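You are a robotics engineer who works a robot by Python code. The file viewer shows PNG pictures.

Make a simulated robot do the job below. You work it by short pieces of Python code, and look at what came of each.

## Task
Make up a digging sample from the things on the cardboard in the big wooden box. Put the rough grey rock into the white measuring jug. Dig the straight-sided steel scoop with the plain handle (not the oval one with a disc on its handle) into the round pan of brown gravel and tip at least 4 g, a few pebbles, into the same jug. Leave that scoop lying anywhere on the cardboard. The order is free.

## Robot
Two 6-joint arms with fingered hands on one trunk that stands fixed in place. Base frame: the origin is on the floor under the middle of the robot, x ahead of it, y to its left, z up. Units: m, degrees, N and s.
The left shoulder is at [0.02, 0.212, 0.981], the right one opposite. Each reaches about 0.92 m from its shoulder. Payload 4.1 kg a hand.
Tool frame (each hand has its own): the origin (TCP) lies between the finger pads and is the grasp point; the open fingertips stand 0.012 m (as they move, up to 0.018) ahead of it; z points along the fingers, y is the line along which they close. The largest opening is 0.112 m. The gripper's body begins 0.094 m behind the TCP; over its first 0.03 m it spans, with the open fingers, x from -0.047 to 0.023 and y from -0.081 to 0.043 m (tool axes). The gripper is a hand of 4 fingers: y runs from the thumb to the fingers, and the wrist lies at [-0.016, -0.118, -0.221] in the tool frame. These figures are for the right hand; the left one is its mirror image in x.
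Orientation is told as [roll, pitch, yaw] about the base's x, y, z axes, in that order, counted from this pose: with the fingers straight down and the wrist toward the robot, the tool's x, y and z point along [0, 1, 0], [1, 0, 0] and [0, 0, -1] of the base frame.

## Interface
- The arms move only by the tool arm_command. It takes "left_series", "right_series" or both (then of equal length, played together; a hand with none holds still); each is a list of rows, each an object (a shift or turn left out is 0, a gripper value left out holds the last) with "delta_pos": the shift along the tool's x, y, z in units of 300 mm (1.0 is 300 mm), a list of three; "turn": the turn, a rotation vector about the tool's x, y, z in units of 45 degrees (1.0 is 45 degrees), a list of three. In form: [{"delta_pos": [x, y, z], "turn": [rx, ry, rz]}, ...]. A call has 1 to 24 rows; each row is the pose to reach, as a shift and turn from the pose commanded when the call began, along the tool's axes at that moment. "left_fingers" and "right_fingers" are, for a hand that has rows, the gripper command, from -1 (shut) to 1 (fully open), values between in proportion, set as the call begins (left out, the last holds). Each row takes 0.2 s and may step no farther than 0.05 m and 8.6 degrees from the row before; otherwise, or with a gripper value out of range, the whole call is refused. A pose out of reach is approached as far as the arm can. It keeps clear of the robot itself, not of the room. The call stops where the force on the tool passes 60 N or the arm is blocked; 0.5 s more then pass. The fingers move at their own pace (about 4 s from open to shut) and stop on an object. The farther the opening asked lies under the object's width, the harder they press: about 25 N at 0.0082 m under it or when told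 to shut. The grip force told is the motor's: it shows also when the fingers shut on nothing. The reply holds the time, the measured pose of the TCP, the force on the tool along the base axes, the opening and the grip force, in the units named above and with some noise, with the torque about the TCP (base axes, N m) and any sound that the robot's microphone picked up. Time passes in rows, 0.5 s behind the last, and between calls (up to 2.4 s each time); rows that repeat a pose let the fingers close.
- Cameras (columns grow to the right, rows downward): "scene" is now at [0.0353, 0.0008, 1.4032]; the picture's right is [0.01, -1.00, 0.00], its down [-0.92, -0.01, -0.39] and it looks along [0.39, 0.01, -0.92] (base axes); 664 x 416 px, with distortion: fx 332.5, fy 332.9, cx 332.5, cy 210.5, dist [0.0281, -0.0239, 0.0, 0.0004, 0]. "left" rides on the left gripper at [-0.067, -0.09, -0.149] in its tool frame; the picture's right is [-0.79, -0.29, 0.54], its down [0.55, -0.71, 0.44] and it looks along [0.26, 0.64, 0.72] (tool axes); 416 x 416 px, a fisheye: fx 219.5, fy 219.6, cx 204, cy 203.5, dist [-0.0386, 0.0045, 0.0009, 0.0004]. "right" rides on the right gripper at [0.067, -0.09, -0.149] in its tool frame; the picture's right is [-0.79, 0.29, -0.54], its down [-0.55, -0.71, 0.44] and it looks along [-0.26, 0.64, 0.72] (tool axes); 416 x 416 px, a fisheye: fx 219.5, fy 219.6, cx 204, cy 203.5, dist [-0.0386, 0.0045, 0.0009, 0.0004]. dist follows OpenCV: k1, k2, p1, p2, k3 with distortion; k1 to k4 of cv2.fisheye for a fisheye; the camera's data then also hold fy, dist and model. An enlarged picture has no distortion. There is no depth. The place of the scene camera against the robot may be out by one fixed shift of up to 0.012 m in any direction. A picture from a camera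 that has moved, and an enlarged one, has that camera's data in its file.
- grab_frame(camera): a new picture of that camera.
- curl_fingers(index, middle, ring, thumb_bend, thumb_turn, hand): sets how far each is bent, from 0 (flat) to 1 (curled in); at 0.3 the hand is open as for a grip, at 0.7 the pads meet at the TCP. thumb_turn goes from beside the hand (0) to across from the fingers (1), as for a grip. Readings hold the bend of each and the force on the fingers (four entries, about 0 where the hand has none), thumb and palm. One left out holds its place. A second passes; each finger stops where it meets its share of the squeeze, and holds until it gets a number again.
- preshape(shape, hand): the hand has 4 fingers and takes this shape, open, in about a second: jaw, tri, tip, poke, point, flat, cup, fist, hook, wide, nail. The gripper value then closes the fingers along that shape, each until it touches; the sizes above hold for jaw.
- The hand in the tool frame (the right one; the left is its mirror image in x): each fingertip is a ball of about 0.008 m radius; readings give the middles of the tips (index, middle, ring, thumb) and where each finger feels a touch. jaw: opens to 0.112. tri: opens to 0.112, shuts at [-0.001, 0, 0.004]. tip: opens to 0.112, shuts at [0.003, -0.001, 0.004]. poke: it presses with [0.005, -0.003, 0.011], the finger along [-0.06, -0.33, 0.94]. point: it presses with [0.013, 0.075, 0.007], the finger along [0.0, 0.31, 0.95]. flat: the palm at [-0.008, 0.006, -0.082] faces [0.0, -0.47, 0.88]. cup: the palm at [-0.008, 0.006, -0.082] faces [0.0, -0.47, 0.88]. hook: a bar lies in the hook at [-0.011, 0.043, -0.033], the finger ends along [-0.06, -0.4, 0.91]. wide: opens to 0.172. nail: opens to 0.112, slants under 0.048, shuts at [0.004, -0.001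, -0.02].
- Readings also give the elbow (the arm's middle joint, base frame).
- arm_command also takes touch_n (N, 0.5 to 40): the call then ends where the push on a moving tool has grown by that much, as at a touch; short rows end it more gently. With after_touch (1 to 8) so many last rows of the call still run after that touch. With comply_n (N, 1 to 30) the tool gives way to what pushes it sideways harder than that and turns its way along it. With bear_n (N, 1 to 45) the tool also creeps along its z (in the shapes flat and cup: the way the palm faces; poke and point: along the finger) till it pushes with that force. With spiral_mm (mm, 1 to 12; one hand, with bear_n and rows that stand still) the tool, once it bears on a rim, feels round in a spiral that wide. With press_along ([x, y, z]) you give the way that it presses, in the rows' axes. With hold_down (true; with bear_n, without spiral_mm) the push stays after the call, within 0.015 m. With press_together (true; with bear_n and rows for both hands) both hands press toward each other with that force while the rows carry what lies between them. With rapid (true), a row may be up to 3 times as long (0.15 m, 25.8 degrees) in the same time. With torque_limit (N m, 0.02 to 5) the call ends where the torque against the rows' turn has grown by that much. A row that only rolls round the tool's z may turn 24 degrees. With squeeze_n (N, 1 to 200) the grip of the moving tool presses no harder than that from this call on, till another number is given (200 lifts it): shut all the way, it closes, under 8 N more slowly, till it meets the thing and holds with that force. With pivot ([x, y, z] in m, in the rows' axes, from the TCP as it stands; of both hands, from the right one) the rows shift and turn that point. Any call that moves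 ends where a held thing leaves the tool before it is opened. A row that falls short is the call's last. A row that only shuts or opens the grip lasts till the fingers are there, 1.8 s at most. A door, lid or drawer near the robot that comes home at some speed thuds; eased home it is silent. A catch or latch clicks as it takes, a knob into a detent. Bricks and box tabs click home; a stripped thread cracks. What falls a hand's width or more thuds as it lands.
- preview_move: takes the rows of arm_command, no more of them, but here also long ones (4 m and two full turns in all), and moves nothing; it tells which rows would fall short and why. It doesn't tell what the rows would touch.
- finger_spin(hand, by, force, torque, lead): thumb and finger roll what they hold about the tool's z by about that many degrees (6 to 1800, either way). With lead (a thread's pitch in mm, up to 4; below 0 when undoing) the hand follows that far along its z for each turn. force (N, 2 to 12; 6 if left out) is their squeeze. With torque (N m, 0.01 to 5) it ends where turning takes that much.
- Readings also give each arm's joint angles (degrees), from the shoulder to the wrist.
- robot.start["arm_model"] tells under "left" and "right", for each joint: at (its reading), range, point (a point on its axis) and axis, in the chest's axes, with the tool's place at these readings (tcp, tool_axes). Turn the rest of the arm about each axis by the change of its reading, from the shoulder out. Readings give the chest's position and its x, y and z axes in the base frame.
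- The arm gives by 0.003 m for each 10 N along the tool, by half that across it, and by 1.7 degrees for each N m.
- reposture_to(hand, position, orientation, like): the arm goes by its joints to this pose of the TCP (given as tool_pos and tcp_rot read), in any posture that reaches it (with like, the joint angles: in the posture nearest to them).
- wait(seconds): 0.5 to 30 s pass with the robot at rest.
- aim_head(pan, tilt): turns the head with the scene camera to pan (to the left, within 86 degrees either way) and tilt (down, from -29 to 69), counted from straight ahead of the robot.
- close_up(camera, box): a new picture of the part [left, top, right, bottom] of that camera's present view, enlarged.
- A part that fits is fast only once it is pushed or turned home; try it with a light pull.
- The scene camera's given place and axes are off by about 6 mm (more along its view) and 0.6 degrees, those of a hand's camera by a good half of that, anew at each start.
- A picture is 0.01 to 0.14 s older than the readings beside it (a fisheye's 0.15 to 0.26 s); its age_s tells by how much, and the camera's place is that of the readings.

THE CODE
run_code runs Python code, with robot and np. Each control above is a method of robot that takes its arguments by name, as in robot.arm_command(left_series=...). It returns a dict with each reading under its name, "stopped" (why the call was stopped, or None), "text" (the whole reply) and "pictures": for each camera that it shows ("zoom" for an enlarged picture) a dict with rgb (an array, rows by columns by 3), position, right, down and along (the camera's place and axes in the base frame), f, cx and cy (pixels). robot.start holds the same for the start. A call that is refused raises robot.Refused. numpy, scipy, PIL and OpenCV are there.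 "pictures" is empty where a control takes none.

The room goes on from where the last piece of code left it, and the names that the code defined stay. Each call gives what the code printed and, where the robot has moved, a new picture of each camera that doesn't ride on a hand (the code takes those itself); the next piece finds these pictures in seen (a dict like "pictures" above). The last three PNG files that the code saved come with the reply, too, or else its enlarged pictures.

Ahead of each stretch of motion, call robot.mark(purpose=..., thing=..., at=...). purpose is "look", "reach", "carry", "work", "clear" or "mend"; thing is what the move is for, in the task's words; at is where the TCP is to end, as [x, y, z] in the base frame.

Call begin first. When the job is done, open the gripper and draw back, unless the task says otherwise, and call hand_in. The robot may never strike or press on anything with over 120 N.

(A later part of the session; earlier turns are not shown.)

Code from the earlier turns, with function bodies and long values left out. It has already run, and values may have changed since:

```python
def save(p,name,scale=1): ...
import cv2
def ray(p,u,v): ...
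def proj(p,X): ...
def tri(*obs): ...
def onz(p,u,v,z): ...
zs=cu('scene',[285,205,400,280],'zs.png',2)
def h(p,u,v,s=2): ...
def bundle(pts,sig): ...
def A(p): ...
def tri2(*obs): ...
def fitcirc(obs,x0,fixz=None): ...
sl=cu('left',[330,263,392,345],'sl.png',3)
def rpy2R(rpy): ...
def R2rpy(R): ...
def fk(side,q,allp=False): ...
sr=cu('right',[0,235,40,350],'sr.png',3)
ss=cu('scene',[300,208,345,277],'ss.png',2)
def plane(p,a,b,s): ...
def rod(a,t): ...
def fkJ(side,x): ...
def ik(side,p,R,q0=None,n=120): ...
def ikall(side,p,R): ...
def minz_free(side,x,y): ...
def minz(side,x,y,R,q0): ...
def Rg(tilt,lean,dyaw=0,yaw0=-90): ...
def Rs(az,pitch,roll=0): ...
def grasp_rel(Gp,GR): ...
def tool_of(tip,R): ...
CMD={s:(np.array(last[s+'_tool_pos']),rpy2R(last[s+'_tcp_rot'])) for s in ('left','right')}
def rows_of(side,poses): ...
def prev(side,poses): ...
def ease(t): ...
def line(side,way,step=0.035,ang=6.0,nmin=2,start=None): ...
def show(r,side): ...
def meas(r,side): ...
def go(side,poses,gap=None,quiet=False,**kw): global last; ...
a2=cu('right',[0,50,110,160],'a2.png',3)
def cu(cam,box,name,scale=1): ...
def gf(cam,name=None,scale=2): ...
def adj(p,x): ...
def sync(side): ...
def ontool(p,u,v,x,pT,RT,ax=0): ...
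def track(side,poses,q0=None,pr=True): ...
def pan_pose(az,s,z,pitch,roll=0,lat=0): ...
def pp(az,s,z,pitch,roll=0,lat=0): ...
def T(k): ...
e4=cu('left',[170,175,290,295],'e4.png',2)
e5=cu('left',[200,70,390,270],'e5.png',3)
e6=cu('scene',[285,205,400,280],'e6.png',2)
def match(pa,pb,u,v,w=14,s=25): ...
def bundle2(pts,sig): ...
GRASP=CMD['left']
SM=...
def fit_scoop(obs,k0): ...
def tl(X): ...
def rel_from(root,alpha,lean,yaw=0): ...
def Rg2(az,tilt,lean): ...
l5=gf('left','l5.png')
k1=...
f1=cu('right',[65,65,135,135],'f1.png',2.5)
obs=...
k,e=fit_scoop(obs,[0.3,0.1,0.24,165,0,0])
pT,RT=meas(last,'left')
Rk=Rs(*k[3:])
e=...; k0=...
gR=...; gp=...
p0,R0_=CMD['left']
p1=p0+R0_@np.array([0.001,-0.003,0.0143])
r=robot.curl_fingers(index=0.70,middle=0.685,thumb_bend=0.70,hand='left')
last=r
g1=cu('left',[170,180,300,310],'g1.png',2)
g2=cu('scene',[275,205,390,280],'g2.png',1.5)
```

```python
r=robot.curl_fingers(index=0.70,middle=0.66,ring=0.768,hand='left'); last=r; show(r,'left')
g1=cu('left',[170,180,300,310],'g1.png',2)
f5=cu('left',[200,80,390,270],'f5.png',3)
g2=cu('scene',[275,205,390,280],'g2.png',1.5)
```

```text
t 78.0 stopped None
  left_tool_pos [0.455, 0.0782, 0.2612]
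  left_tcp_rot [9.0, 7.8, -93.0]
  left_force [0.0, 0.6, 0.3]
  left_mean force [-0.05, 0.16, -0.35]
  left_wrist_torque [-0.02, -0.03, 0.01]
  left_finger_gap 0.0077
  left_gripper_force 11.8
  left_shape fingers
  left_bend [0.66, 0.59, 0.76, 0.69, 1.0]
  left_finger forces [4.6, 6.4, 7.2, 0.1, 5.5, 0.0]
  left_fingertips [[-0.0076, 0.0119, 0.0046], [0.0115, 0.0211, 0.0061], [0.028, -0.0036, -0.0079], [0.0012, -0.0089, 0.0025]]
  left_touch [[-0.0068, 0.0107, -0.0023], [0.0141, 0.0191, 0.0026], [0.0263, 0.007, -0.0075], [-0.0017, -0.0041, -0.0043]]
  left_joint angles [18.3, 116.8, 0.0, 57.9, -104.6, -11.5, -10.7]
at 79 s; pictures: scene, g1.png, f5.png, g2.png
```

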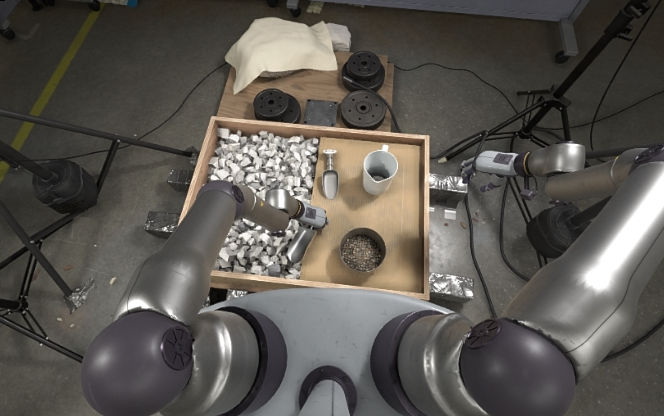

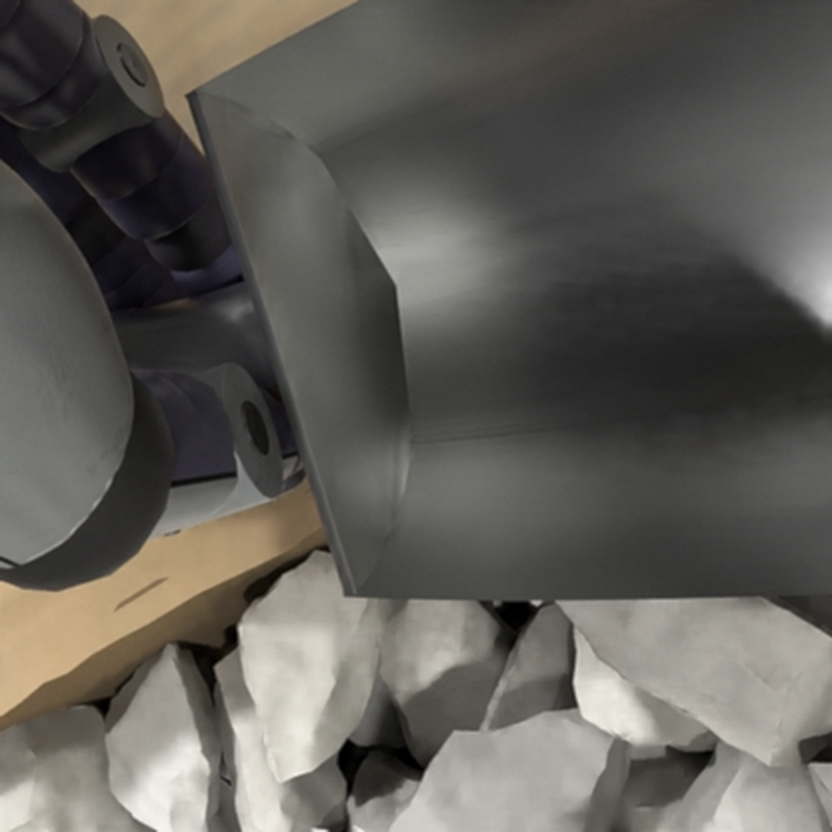

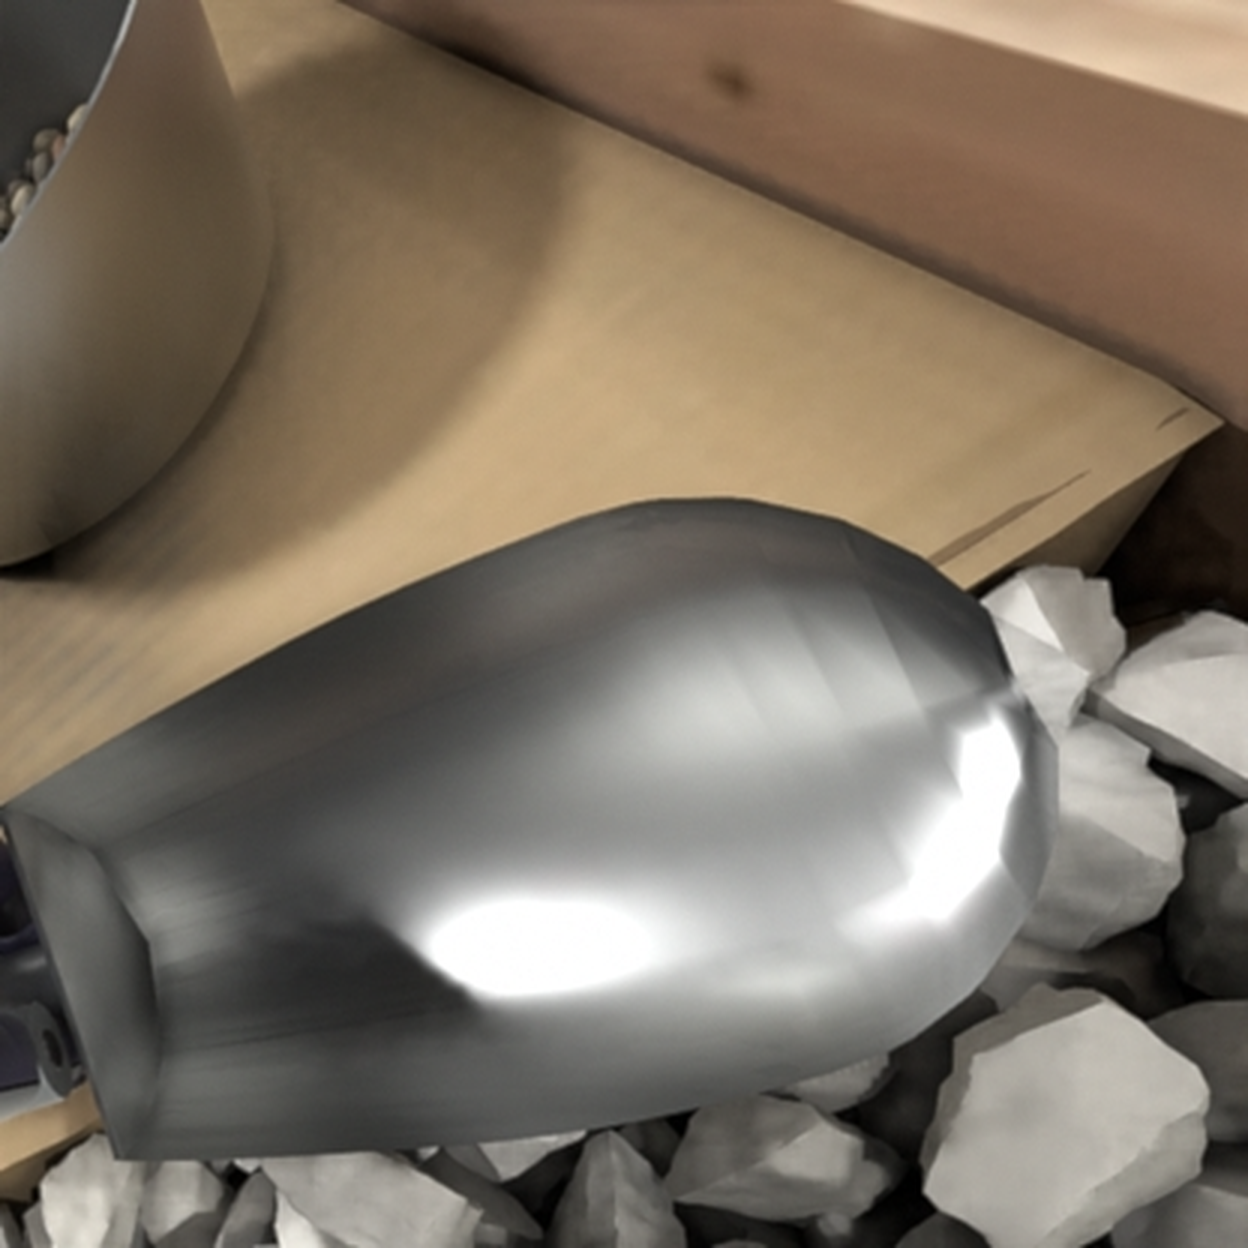

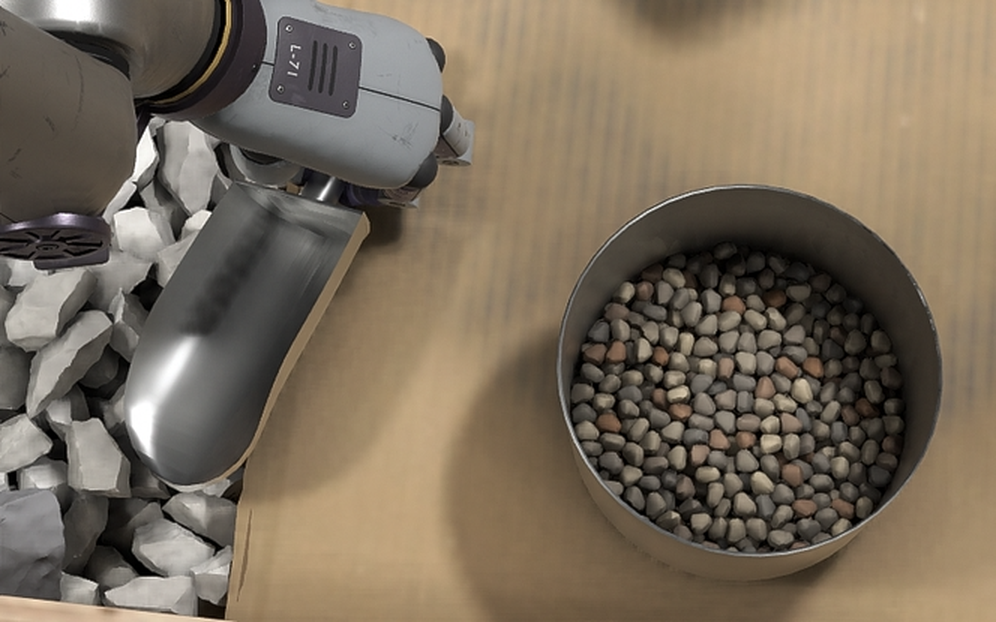

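```python
r=robot.wait(seconds=1.0); last=r; show(r,'left')
f6=cu('left',[200,80,390,270],None)
print([match(f5,f6,u,v,w=10) for u,v in ((338,230),(40,385),(230,168))])
k,e=fit_scoop([('L',h(g1,347,596)),('R',h(g1,190,94)),('tip',h(f5,1018,690,3)),('L',h(g2,234,182,1.5)),('R',h(g2,365,213,1.5)),('tip',h(g2,180,488,1.5))],[0.3,0.13,0.26,155,0,30])
print(k.round(4),e)
pT,RT=meas(last,'left'); Rk=Rs(*k[3:])
for n in SM: print(n,(k[:3]+Rk@SM[n]).round(4),'tool',(RT.T@(k[:3]+Rk@SM[n]-pT)).round(4))
print((RT.T@Rk).round(2))
f1=cu('right',[60,60,135,135],'f1.png',2.5)
l6=gf('left','l6.png')
```

```text
t 82.6 stopped None
  left_tool_pos [0.455, 0.0782, 0.2612]
  left_tcp_rot [9.0, 7.8, -93.0]
  left_force [1.6, 0.3, 0.0]
  left_mean force [0.1, 0.55, -0.2]
  left_wrist_torque [-0.02, -0.05, 0.0]
  left_finger_gap 0.0068
  left_gripper_force 12.4
  left_shape fingers
  left_bend [0.66, 0.6, 0.76, 0.69, 1.0]
  left_finger forces [5.4, 6.3, 6.2, 0.1, 6.5, 0.1]
  left_fingertips [[-0.0076, 0.0119, 0.0046], [0.0115, 0.0211, 0.0061], [0.028, -0.0036, -0.0079], [0.0012, -0.0089, 0.0025]]
  left_touch [[-0.0059, 0.0097, -0.0043], [0.013, 0.0184, -0.0001], [0.0272, 0.0082, -0.0097], [-0.0025, -0.0054, -0.0036]]
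  left_joint angles [18.3, 116.8, 0.0, 57.9, -104.6, -11.5, -10.7]
[(-3, -4, 0.96), (0, -1, 0.98), (-5, -3, 1.0)]
[  0.3128   0.1336   0.2642 155.787   -5.058   19.447 ] 1.3
L [0.45   0.1194 0.2702] tool [-0.0065 -0.0417 -0.0044]
R [0.4248 0.0583 0.2934] tool [-0.0233  0.0168 -0.0389]
tip [0.3134 0.1344 0.267 ] tool [-0.1427 -0.0491 -0.0217]
root [0.4354 0.0847 0.2686] tool [-0.0187 -0.0064 -0.0096]
end [0.5079 0.055  0.2692] tool [ 0.0551  0.0191 -0.0021]
[[-0.91 -0.24  0.34]
 [-0.37  0.84 -0.41]
 [-0.18 -0.49 -0.85]]
at 83 s; pictures: scene, f1.png, l6.png
```

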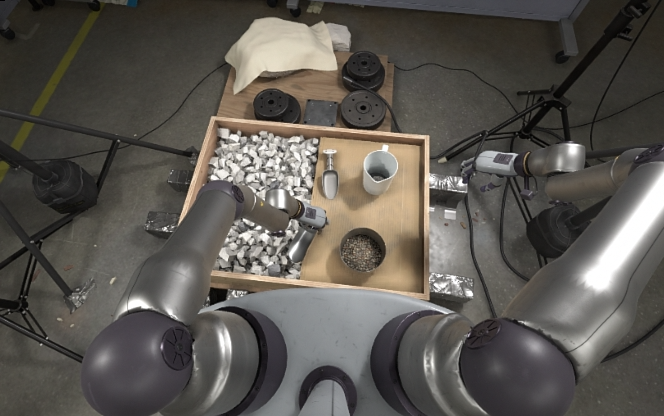

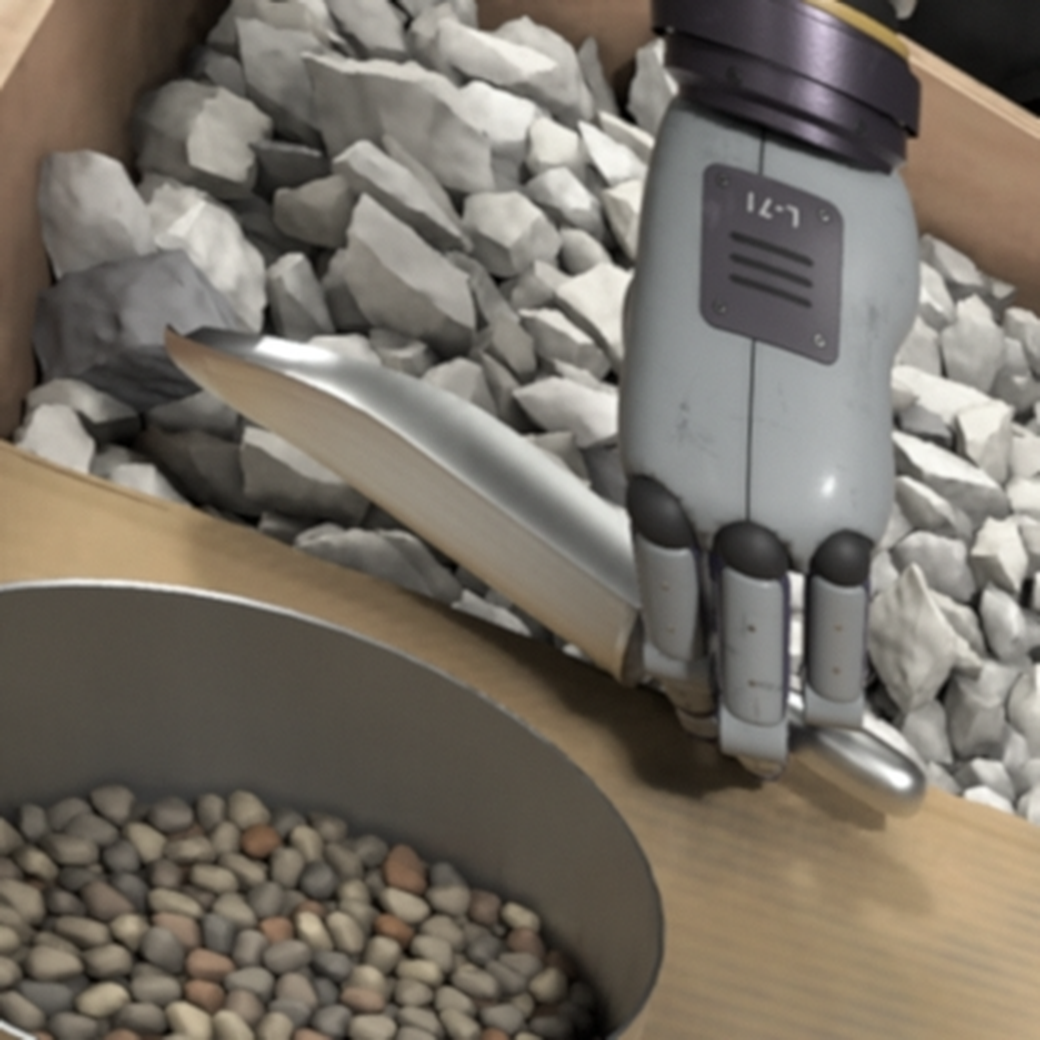

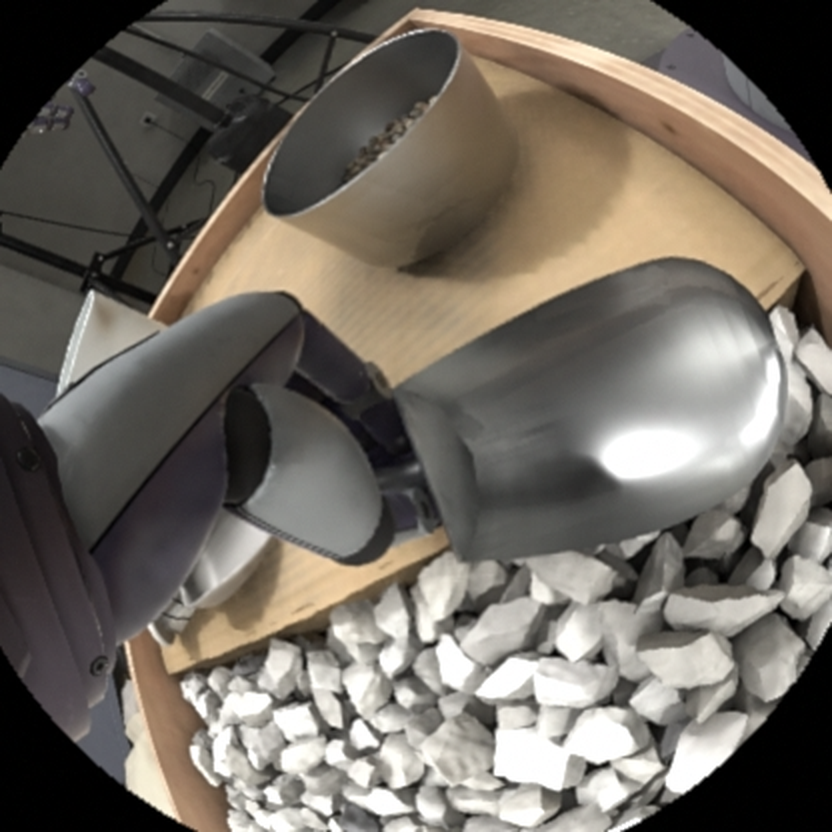

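```python
def matchf(pa,pb,u,v,w=10,s=30):
    a=cv2.cvtColor(pa['rgb'].astype(np.uint8),cv2.COLOR_RGB2GRAY); b=cv2.cvtColor(pb['rgb'].astype(np.uint8),cv2.COLOR_RGB2GRAY)
    t=a[v-w:v+w,u-w:u+w]; u0=max(0,u-w-s); v0=max(0,v-w-s)
    m=cv2.matchTemplate(b[v0:v+w+s,u0:u+w+s],t,cv2.TM_CCOEFF_NORMED); m=cv2.resize(m,None,fx=5,fy=5,interpolation=cv2.INTER_CUBIC); _,mx,_,l=cv2.minMaxLoc(m)
    return round((l[0]-2)/5+u0+w-u,1),round((l[1]-2)/5+v0+w-v,1),round(mx,2)
f7=cu('left',[200,80,390,270],None)
print([matchf(f6,f7,u,v) for u,v in ((335,226),(40,384))])
r=robot.wait(seconds=2.0); last=r; show(r,'left')
f8=cu('left',[200,80,390,270],None)
print([matchf(f7,f8,u,v) for u,v in ((335,226),(40,384))], f8['f'])
BOX=[185,105,400,320]
m1=cu('left',BOX,'m1.png',3)
g2=cu('scene',[275,205,390,280],'g2.png',1.5)
f1=cu('right',[60,60,135,135],'f1.png',2.5)
```

```text
[(-0.2, -0.4, 1.0), (0.0, 0.0, 1.0)]
t 87.8 stopped None
  left_tool_pos [0.455, 0.0782, 0.2612]
  left_tcp_rot [9.0, 7.8, -93.0]
  left_force [-0.2, 0.1, -0.9]
  left_mean force [0.11, 0.2, -0.15]
  left_wrist_torque [-0.02, -0.05, -0.01]
  left_finger_gap 0.0068
  left_gripper_force 11.9
  left_shape fingers
  left_bend [0.66, 0.6, 0.76, 0.69, 1.0]
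  left_finger forces [5.5, 6.3, 6.2, 0.0, 6.4, 0.0]
  left_fingertips [[-0.0076, 0.0119, 0.0046], [0.0115, 0.0211, 0.0061], [0.028, -0.0036, -0.0079], [0.0012, -0.0089, 0.0025]]
  left_touch [[-0.0058, 0.01, -0.0035], [0.0131, 0.0195, 0.0005], [0.0273, 0.0085, -0.0099], [-0.0021, -0.006, -0.004]]
  left_joint angles [18.3, 116.8, 0.0, 57.9, -104.6, -11.5, -10.7]
[(-0.2, -0.4, 1.0), (0.0, 0.0, 1.0)] 279.6
at 89 s; pictures: scene, m1.png, g2.png, f1.png
```

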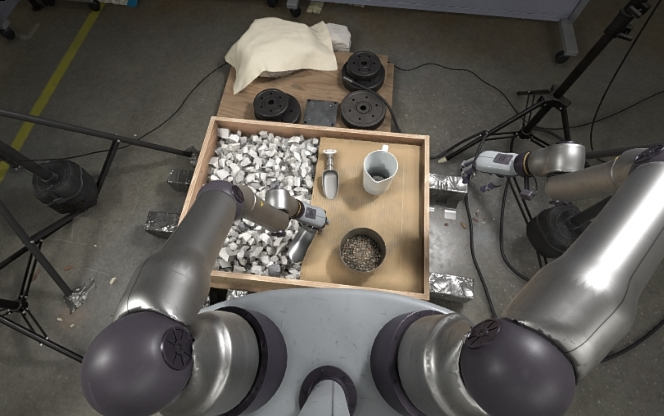

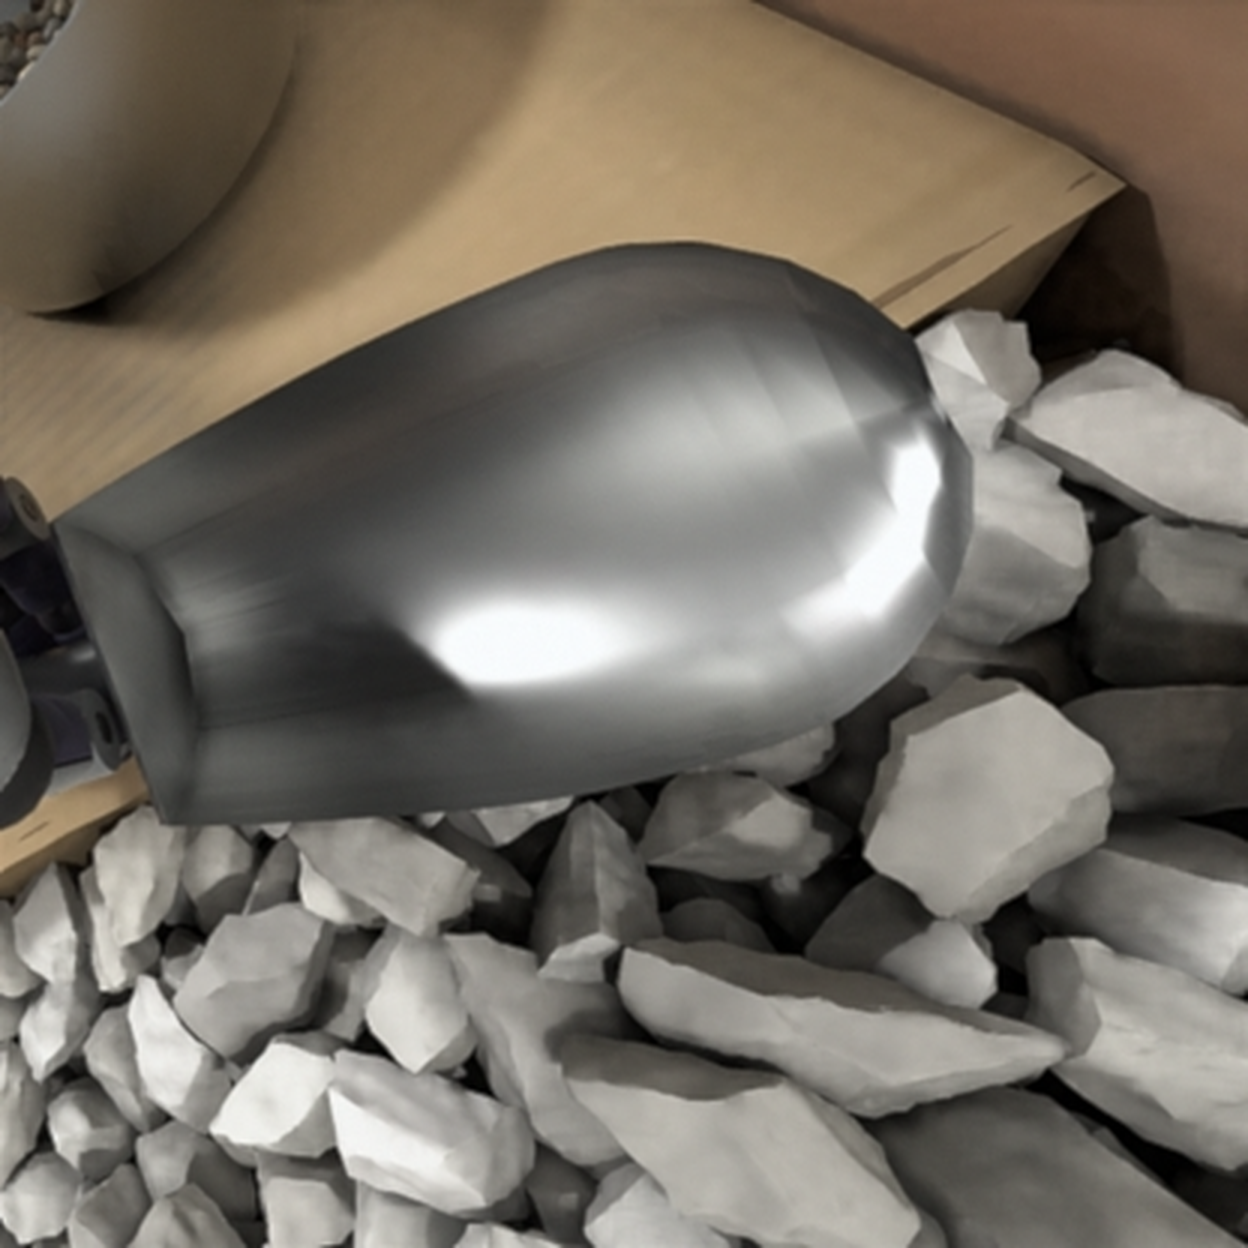

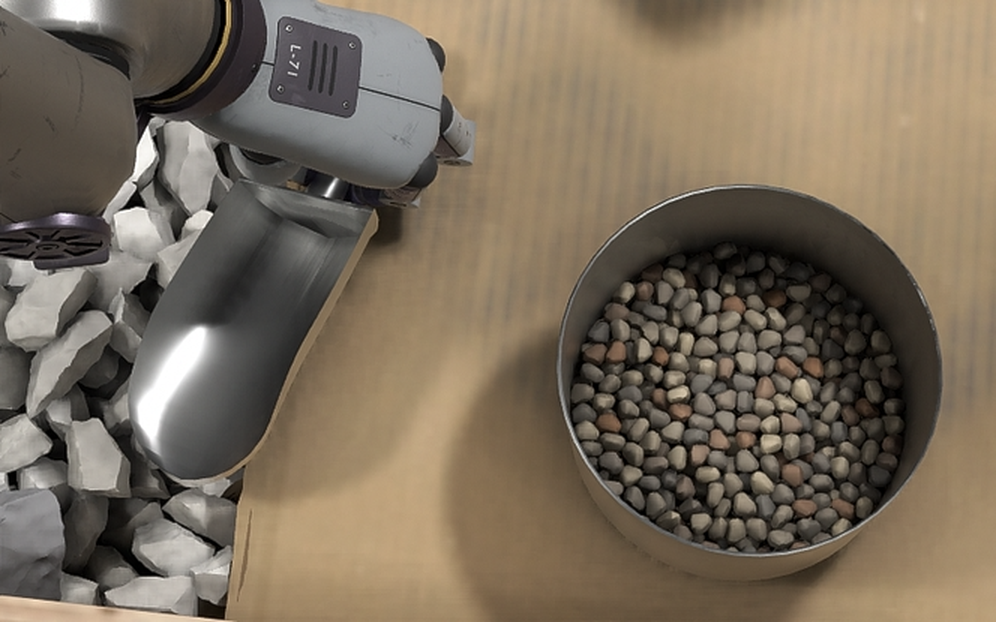

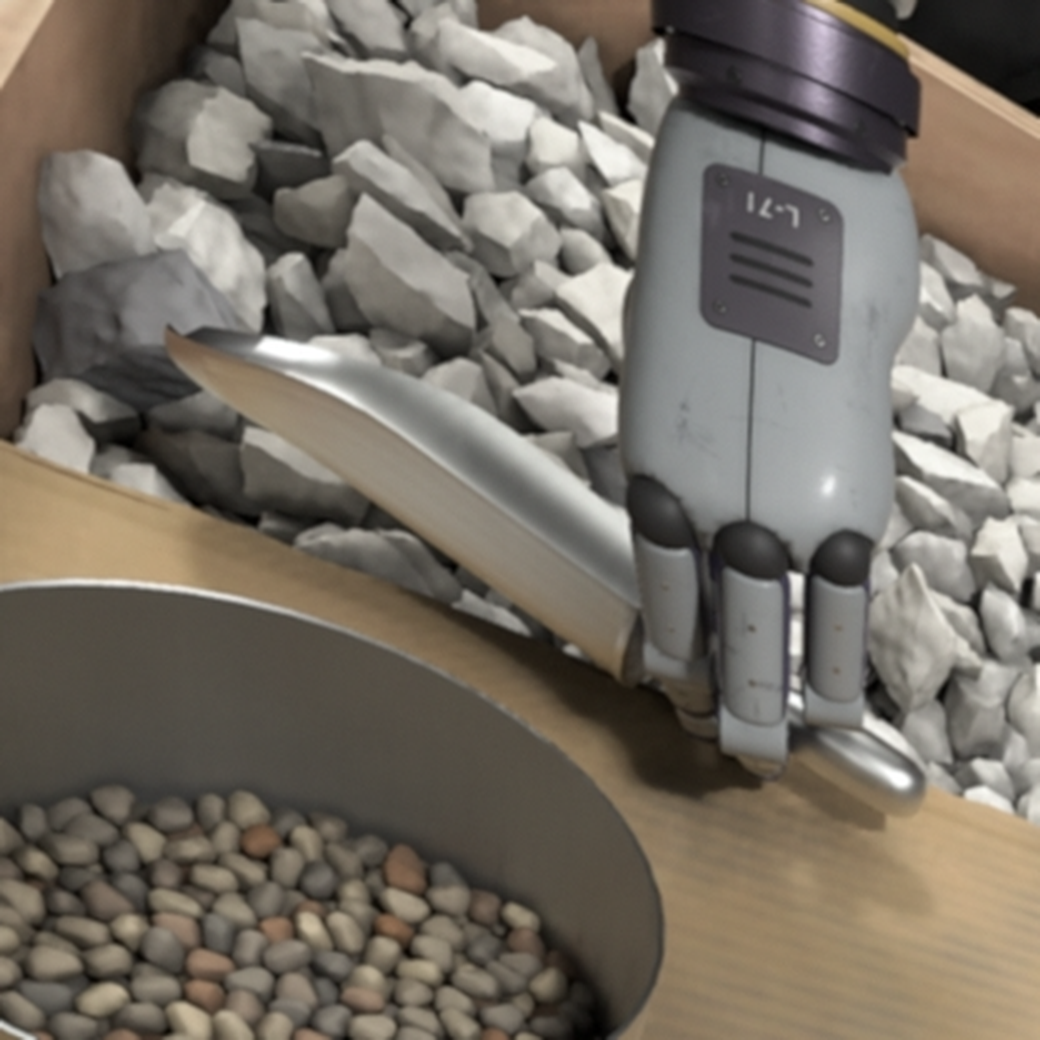

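```python
SM['tip']=np.array([0,0,0.006])
k,e=fit_scoop([('L',h(m1,163,823,3)),('R',h(m1,52,521,3)),('tip',h(m1,936,404,3)),('L',h(g2,239,179,1.5)),('R',h(g2,375,210,1.5)),('tip',h(g2,182,481,1.5)),('tip',h(f1,169,327,2.5)),('end',h(f1,890,774,2.5))],[0.3,0.13,0.26,155,0,30])
print(k.round(4),e)
pT,RT=meas(last,'left'); Rk=Rs(*k[3:])
for n in SM: print(n,(k[:3]+Rk@SM[n]).round(4),'tool',(RT.T@(k[:3]+Rk@SM[n]-pT)).round(4))
def setrel(k):
    global gp,gR
    pT,RT=meas(last,'left'); Rk=Rs(*k[3:]); gp=Rk.T@(pT-k[:3]); gR=Rk.T@RT
setrel(k); print('wrist in scoop',(gp+gR@[0.016,-0.118,-0.221]).round(3))
for roll in (-10,0,10,20,30):
  for az in (80,90,100,110,120,130,140,150):
      print(roll,az,[ik('left',*pan_pose(az,s,z,pitch,roll),[-8,115,0,75,-50,-40,-80])[1] for s,pitch,z in ((-0.015,46,0.268),(0.01,42,0.246),(0.035,36,0.244),(0.058,31,0.243),(0.064,20,0.27),(0.064,5,0.31))])
```

```text
[  0.3129   0.1317   0.27   155.1329  -6.9669  22.5656] 1.5
L [0.4503 0.1168 0.2693] tool [-0.0062 -0.039  -0.0039]
R [0.426  0.0567 0.296 ] tool [-0.0216  0.018  -0.0414]
tip [0.3145 0.1335 0.2755] tool [-0.1403 -0.0494 -0.03  ]
root [0.4354 0.0821 0.2697] tool [-0.0183 -0.004  -0.011 ]
end [0.5077 0.052  0.2675] tool [ 0.0548  0.0224 -0.0009]
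wrist in scoop [-0.073  0.012  0.251]
-10 80 [0.0165, 0.0249, 0.0201, 0.0165, 0.0046, 0.0]
-10 90 [0.0211, 0.0295, 0.0252, 0.022, 0.0103, 0.0045]
-10 100 [0.0271, 0.0356, 0.0316, 0.0287, 0.0162, 0.0091]
-10 110 [0.0336, 0.0423, 0.0385, 0.0359, 0.0218, 0.0133]
-10 120 [0.0401, 0.049, 0.0454, 0.0429, 0.027, 0.017]
-10 130 [0.0459, 0.0553, 0.0516, 0.0493, 0.0317, 0.0196]
-10 140 [0.0509, 0.0606, 0.057, 0.0548, 0.0356, 0.0219]
-10 150 [0.055, 0.065, 0.0614, 0.0593, 0.039, 0.0241]
0 80 [0.0145, 0.0227, 0.0173, 0.0131, 0.0, 0.0]
0 90 [0.0144, 0.0227, 0.0174, 0.0134, 0.0, 0.0]
0 100 [0.0169, 0.0252, 0.0204, 0.0167, 0.0034, 0.0]
0 110 [0.0211, 0.0297, 0.0252, 0.0219, 0.0077, 0.0015]
0 120 [0.0265, 0.0352, 0.031, 0.028, 0.0124, 0.0048]
0 130 [0.0322, 0.0413, 0.0372, 0.0345, 0.017, 0.0075]
0 140 [0.0379, 0.0473, 0.0433, 0.0408, 0.0213, 0.0091]
0 150 [0.0431, 0.0528, 0.0489, 0.0464, 0.0252, 0.0097]
10 80 [0.0229, 0.0311, 0.0264, 0.0229, 0.0091, 0.0066]
10 90 [0.0181, 0.0261, 0.0209, 0.0169, 0.003, 0.0004]
10 100 [0.0156, 0.0237, 0.0184, 0.0142, 0.0004, 0.0]
10 110 [0.0157, 0.024, 0.0189, 0.015, 0.0008, 0.0]
10 120 [0.018, 0.0266, 0.0219, 0.0183, 0.003, 0.0]
10 130 [0.022, 0.0309, 0.0265, 0.0233, 0.0063, 0.0]
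10 140 [0.027, 0.0363, 0.0321, 0.0293, 0.0102, 0.0]
10 150 [0.0326, 0.0422, 0.0382, 0.0356, 0.0144, 0.0]
20 80 [0.0386, 0.0469, 0.0434, 0.041, 0.0299, 0.0274]
20 90 [0.0311, 0.039, 0.0349, 0.032, 0.0213, 0.0216]
20 100 [0.0245, 0.0325, 0.0278, 0.0242, 0.013, 0.0144]
20 110 [0.0199, 0.028, 0.023, 0.0191, 0.0067, 0.0065]
20 120 [0.0176, 0.0261, 0.0211, 0.0173, 0.0033, 0.0]
20 130 [0.0178, 0.0267, 0.0221, 0.0186, 0.0028, 0.0]
20 140 [0.0204, 0.0297, 0.0254, 0.0224, 0.0044, 0.0]
20 150 [0.0247, 0.0344, 0.0305, 0.0279, 0.0076, 0.0]
30 80 [0.0585, 0.0668, 0.0641, 0.0624, 0.0528, 0.0496]
30 90 [0.0497, 0.0577, 0.0547, 0.0526, 0.0438, 0.0431]
30 100 [0.0411, 0.0489, 0.0454, 0.0428, 0.0342, 0.0353]
30 110 [0.0331, 0.0411, 0.037, 0.0339, 0.0246, 0.0264]
30 120 [0.0266, 0.0348, 0.0305, 0.027, 0.0161, 0.0166]
30 130 [0.0223, 0.031, 0.0266, 0.0232, 0.01, 0.007]
30 140 [0.0206, 0.0299, 0.0258, 0.0228, 0.0071, 0.0]
30 150 [0.0217, 0.0316, 0.028, 0.0254, 0.0072, 0.0]
at 89 s; pictures: none, as the robot has not moved
```

```python
sync('left'); p0,R0_=CMD['left']
p1=p0+[0,-0.018,0.028]
robot.mark(purpose='carry',thing='straight-sided steel scoop with the plain handle',at=[float(v) for v in p1])
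P=line('left',[(p0+[0,-0.003,0.012],R0_),(p1,R0_)],step=0.008)
r=go('left',P+[P[-1]]*2)
m2=cu('left',BOX,'m2.png',1.5); print([matchf(m1,m2,u,v) for u,v in ((305,150),(60,268))])
if min(np.array(r['left_finger forces'])[[0,1,2,4]])>2:
    robot.mark(purpose='mend',thing='straight-sided steel scoop with the plain handle',at=[float(v) for v in p1])
    r=robot.curl_fingers(middle=0.70,ring=0.795,hand='left'); last=r; show(r,'left')
m3=cu('left',BOX,'m3.png',2)
g2=cu('scene',[275,205,390,280],'g2.png',1.5)
```

```text
t 90.4 stopped None
  left_tool_pos [0.4549, 0.0603, 0.2885]
  left_tcp_rot [8.9, 7.8, -93.1]
  left_force [-0.2, -0.2, -0.2]
  left_mean force [0.01, -0.16, -1.21]
  left_wrist_torque [0.0, -0.07, 0.01]
  left_finger_gap 0.0068
  left_gripper_force 12.0
  left_shape fingers
  left_bend [0.66, 0.6, 0.76, 0.69, 1.0]
  left_finger forces [5.5, 6.3, 6.3, 0.0, 6.4, 0.0]
  left_fingertips [[-0.0076, 0.0119, 0.0046], [0.0115, 0.0211, 0.0061], [0.028, -0.0036, -0.0079], [0.0012, -0.0089, 0.0025]]
  left_touch [[-0.006, 0.01, -0.0042], [0.0131, 0.0193, 0.0], [0.027, 0.0073, -0.0104], [-0.0016, -0.0054, -0.0044]]
  left_joint angles [10.5, 111.6, 0.0, 67.9, -73.1, -11.2, -34.9]
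  left joints allow a turn about the tool's z of [0.0, 0.0]
  cmd [0.455  0.0602 0.2892] [  9.    7.8 -93. ]
[(-0.4, -1.0, 1.0), (-0.2, -0.2, 0.84)]
t 91.8 stopped None
  left_tool_pos [0.4549, 0.0605, 0.2883]
  left_tcp_rot [8.9, 7.8, -93.1]
  left_force [0.8, -0.1, -1.0]
  left_mean force [0.19, 0.21, -1.17]
  left_wrist_torque [0.01, -0.06, 0.02]
  left_finger_gap 0.0074
  left_gripper_force 6.4
  left_shape fingers
  left_bend [0.69, 0.63, 0.79, 0.69, 1.0]
  left_finger forces [3.4, 3.5, 3.9, 0.1, 3.1, 0.1]
  left_fingertips [[-0.0071, 0.0096, 0.0035], [0.0111, 0.0159, 0.0083], [0.0276, -0.0109, -0.0141], [0.0023, -0.0123, 0.0045]]
  left_touch [[-0.006, 0.0068, -0.0038], [0.0133, 0.0139, -0.002], [0.0292, 0.0086, -0.0167], [-0.0006, -0.0079, -0.003]]
  left_joint angles [10.6, 111.6, 0.0, 67.9, -73.2, -11.2, -34.8]
at 92 s; pictures: scene, m2.png, m3.png, g2.png
```

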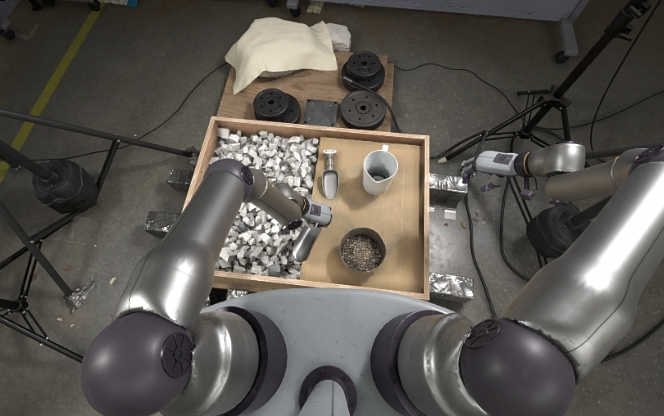

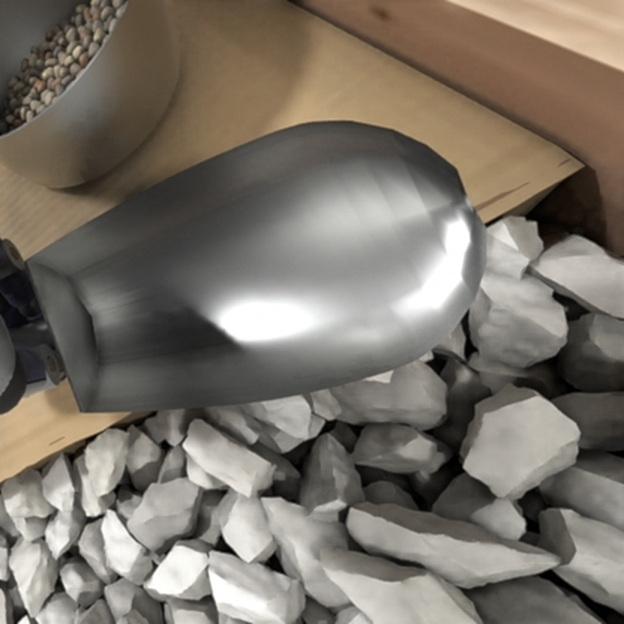

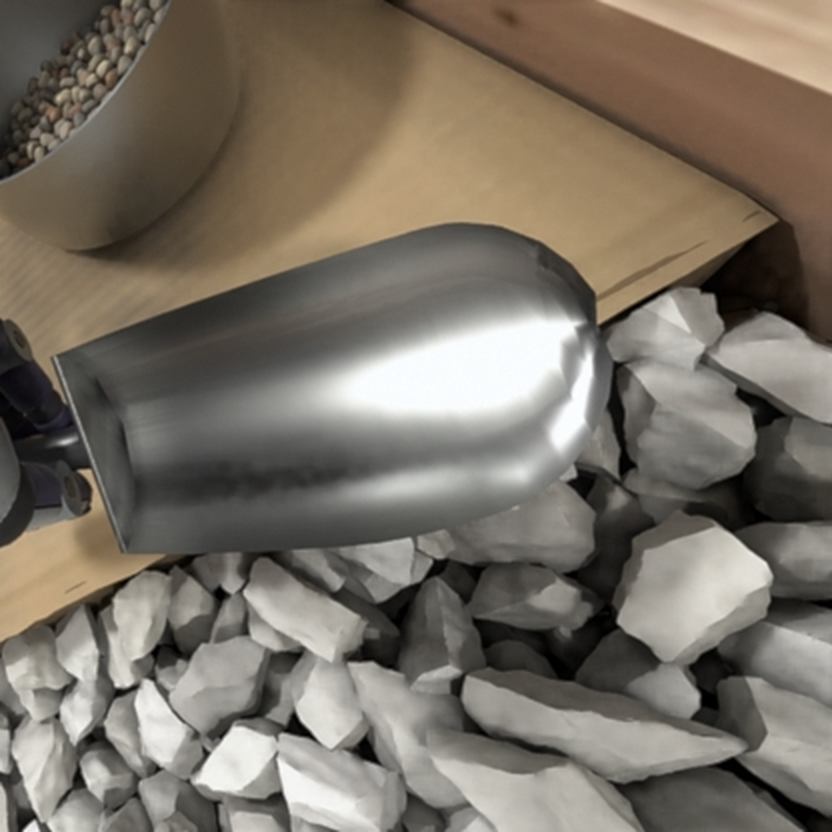

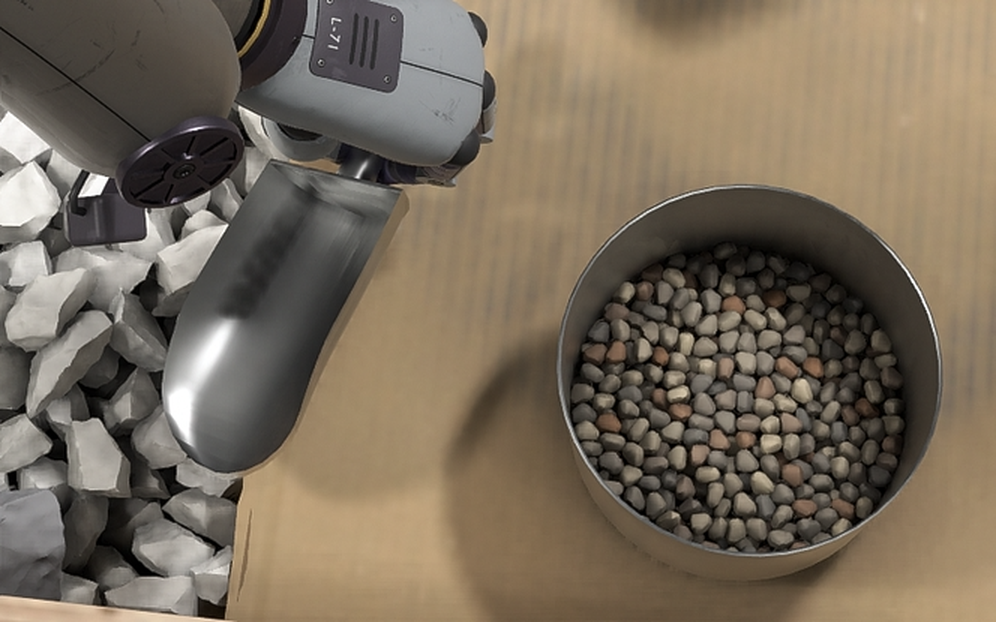

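```python
k,e=fit_scoop([('L',h(m3,122,552)),('R',h(m3,52,357)),('tip',h(m3,597,320)),('L',h(g2,271,160,1.5)),('R',h(g2,402,190,1.5)),('tip',h(g2,222,473,1.5))],[0.3,0.11,0.28,158,0,30])
print(k.round(4),e); setrel(k)
pT,RT=meas(last,'left'); Rk=Rs(*k[3:])
for n in SM: print(n,(k[:3]+Rk@SM[n]).round(4),'tool',(RT.T@(k[:3]+Rk@SM[n]-pT)).round(4))
print('wrist in scoop',(gp+gR@[0.016,-0.118,-0.221]).round(3))
def scan(rolls=(0,10,20,30),azs=(90,100,110,120,130,140,150)):
  for roll in rolls:
    for az in azs:
      print(roll,az,[ik('left',*pan_pose(az,s,z,pitch,roll),[-8,115,0,75,-50,-40,-80])[1] for s,pitch,z in ((-0.015,46,0.268),(0.01,42,0.246),(0.035,36,0.244),(0.058,31,0.243),(0.064,20,0.27),(0.064,5,0.31))])
scan()
r=robot.wait(seconds=0.5); last=r; show(r,'left')
m4=cu('left',BOX,'m4.png',2)
```

```text
[  0.3148   0.1146   0.2726 154.5275   1.4987  27.6039] 1.2
L [0.4514 0.0998 0.2872] tool [-0.0066 -0.0386  0.0054]
R [0.4239 0.0442 0.3196] tool [-0.0245  0.0135 -0.0377]
tip [0.3159 0.1172 0.2779] tool [-0.1428 -0.0472 -0.0052]
root [0.4361 0.0656 0.291 ] tool [-0.0185 -0.0044 -0.0051]
end [0.5079 0.0355 0.3002] tool [ 0.0559  0.0203 -0.0062]
wrist in scoop [-0.106  0.04   0.259]
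0 90 [0.0006, 0.0103, 0.0073, 0.0056, 0.0, 0.0031]
0 100 [0.006, 0.0157, 0.013, 0.0114, 0.0024, 0.0098]
0 110 [0.012, 0.0218, 0.0191, 0.0176, 0.007, 0.0162]
0 120 [0.0179, 0.0278, 0.0251, 0.0237, 0.0113, 0.0188]
0 130 [0.0233, 0.0335, 0.0307, 0.0292, 0.0152, 0.0203]
0 140 [0.0281, 0.0385, 0.0356, 0.0342, 0.0186, 0.0207]
0 150 [0.032, 0.0427, 0.0398, 0.0384, 0.0214, 0.0202]
10 90 [0.0, 0.0061, 0.0022, 0.0, 0.0, 0.0]
10 100 [0.0, 0.0071, 0.0035, 0.0012, 0.0, 0.0]
10 110 [0.0005, 0.0103, 0.007, 0.0049, 0.0, 0.0]
10 120 [0.005, 0.0148, 0.0116, 0.0097, 0.0, 0.0041]
10 130 [0.0101, 0.02, 0.0169, 0.015, 0.0016, 0.012]
10 140 [0.0153, 0.0254, 0.0222, 0.0204, 0.0048, 0.0195]
10 150 [0.0201, 0.0305, 0.0273, 0.0255, 0.0077, 0.0151]
20 90 [0.0066, 0.0155, 0.0124, 0.0105, 0.0044, 0.0162]
20 100 [0.0012, 0.0104, 0.0068, 0.0043, 0.0, 0.0122]
20 110 [0.0, 0.008, 0.0044, 0.0018, 0.0, 0.0065]
20 120 [0.0, 0.0085, 0.005, 0.0026, 0.0, 0.0]
20 130 [0.0012, 0.0112, 0.0078, 0.0056, 0.0, 0.0]
20 140 [0.0052, 0.0154, 0.0121, 0.0101, 0.0, 0.0]
20 150 [0.0101, 0.0204, 0.0171, 0.0153, 0.0, 0.0]
30 90 [0.0253, 0.0342, 0.0325, 0.0317, 0.0277, 0.0355]
30 100 [0.0168, 0.0256, 0.0234, 0.0221, 0.0187, 0.03]
30 110 [0.0092, 0.0182, 0.0154, 0.0135, 0.0093, 0.0231]
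30 120 [0.0035, 0.013, 0.0098, 0.0075, 0.001, 0.0148]
30 130 [0.0007, 0.0106, 0.0073, 0.0051, 0.0, 0.0053]
30 140 [0.0009, 0.0112, 0.008, 0.0059, 0.0, 0.0]
30 150 [0.0036, 0.0142, 0.0111, 0.0093, 0.0, 0.0]
t 95.3 stopped None
  left_tool_pos [0.455, 0.0605, 0.2883]
  left_tcp_rot [8.9, 7.8, -93.1]
  left_force [0.5, 0.1, -1.2]
  left_mean force [-0.28, -0.09, -1.38]
  left_wrist_torque [-0.02, -0.08, 0.01]
  left_finger_gap 0.0041
  left_gripper_force 11.5
  left_shape fingers
  left_bend [0.71, 0.63, 0.79, 0.7, 1.0]
  left_finger forces [4.7, 6.4, 5.1, 0.0, 7.3, 0.0]
  left_fingertips [[-0.0069, 0.0075, 0.0028], [0.0108, 0.0099, 0.0119], [0.0282, -0.0093, -0.0131], [0.0015, -0.0102, 0.0034]]
  left_touch [[-0.006, 0.0072, -0.0055], [0.014, 0.0107, -0.001], [0.0254, -0.0033, -0.0084], [-0.0007, -0.0067, -0.0055]]
  left_joint angles [10.6, 111.6, 0.0, 67.9, -73.2, -11.2, -34.8]
at 95 s; pictures: scene, m4.png
```

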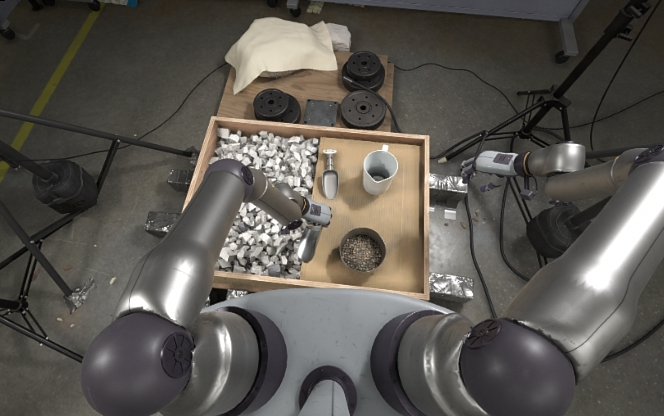

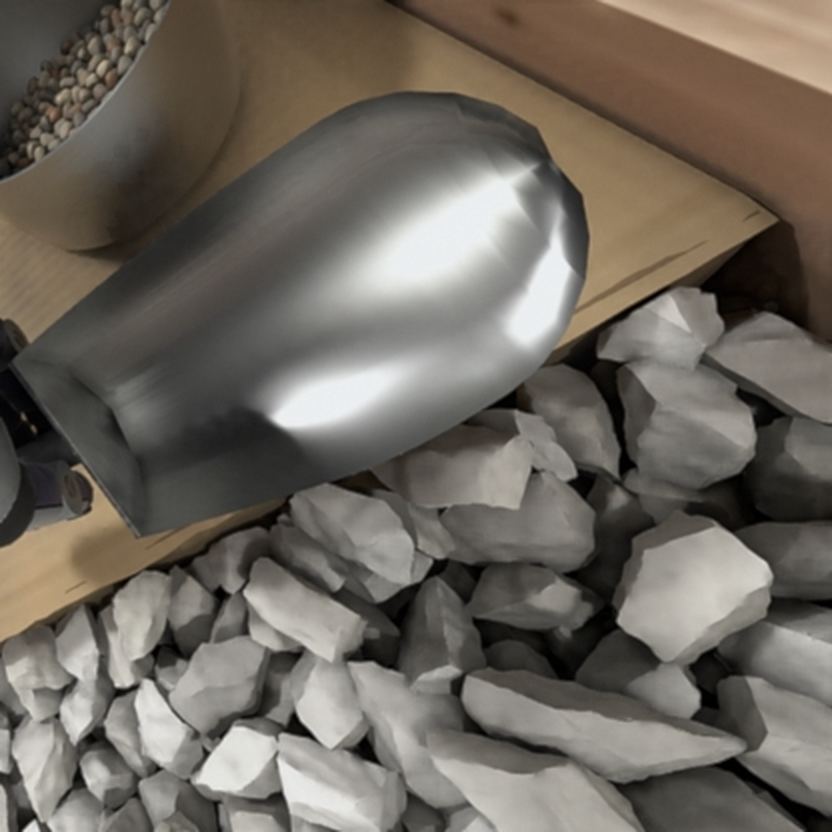

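```python
m5=cu('left',BOX,'m5.png',2)
print([matchf(m4,m5,u,v) for u,v in ((272,82),(70,262))])
g2=cu('scene',[275,205,390,280],'g2.png',1.5)
f1=cu('right',[55,55,135,135],'f1.png',2.5)
```

```text
[(-5.2, -11.4, 0.99), (-1.8, -2.0, 0.96)]
at 99 s; pictures: m5.png, g2.png, f1.png
```

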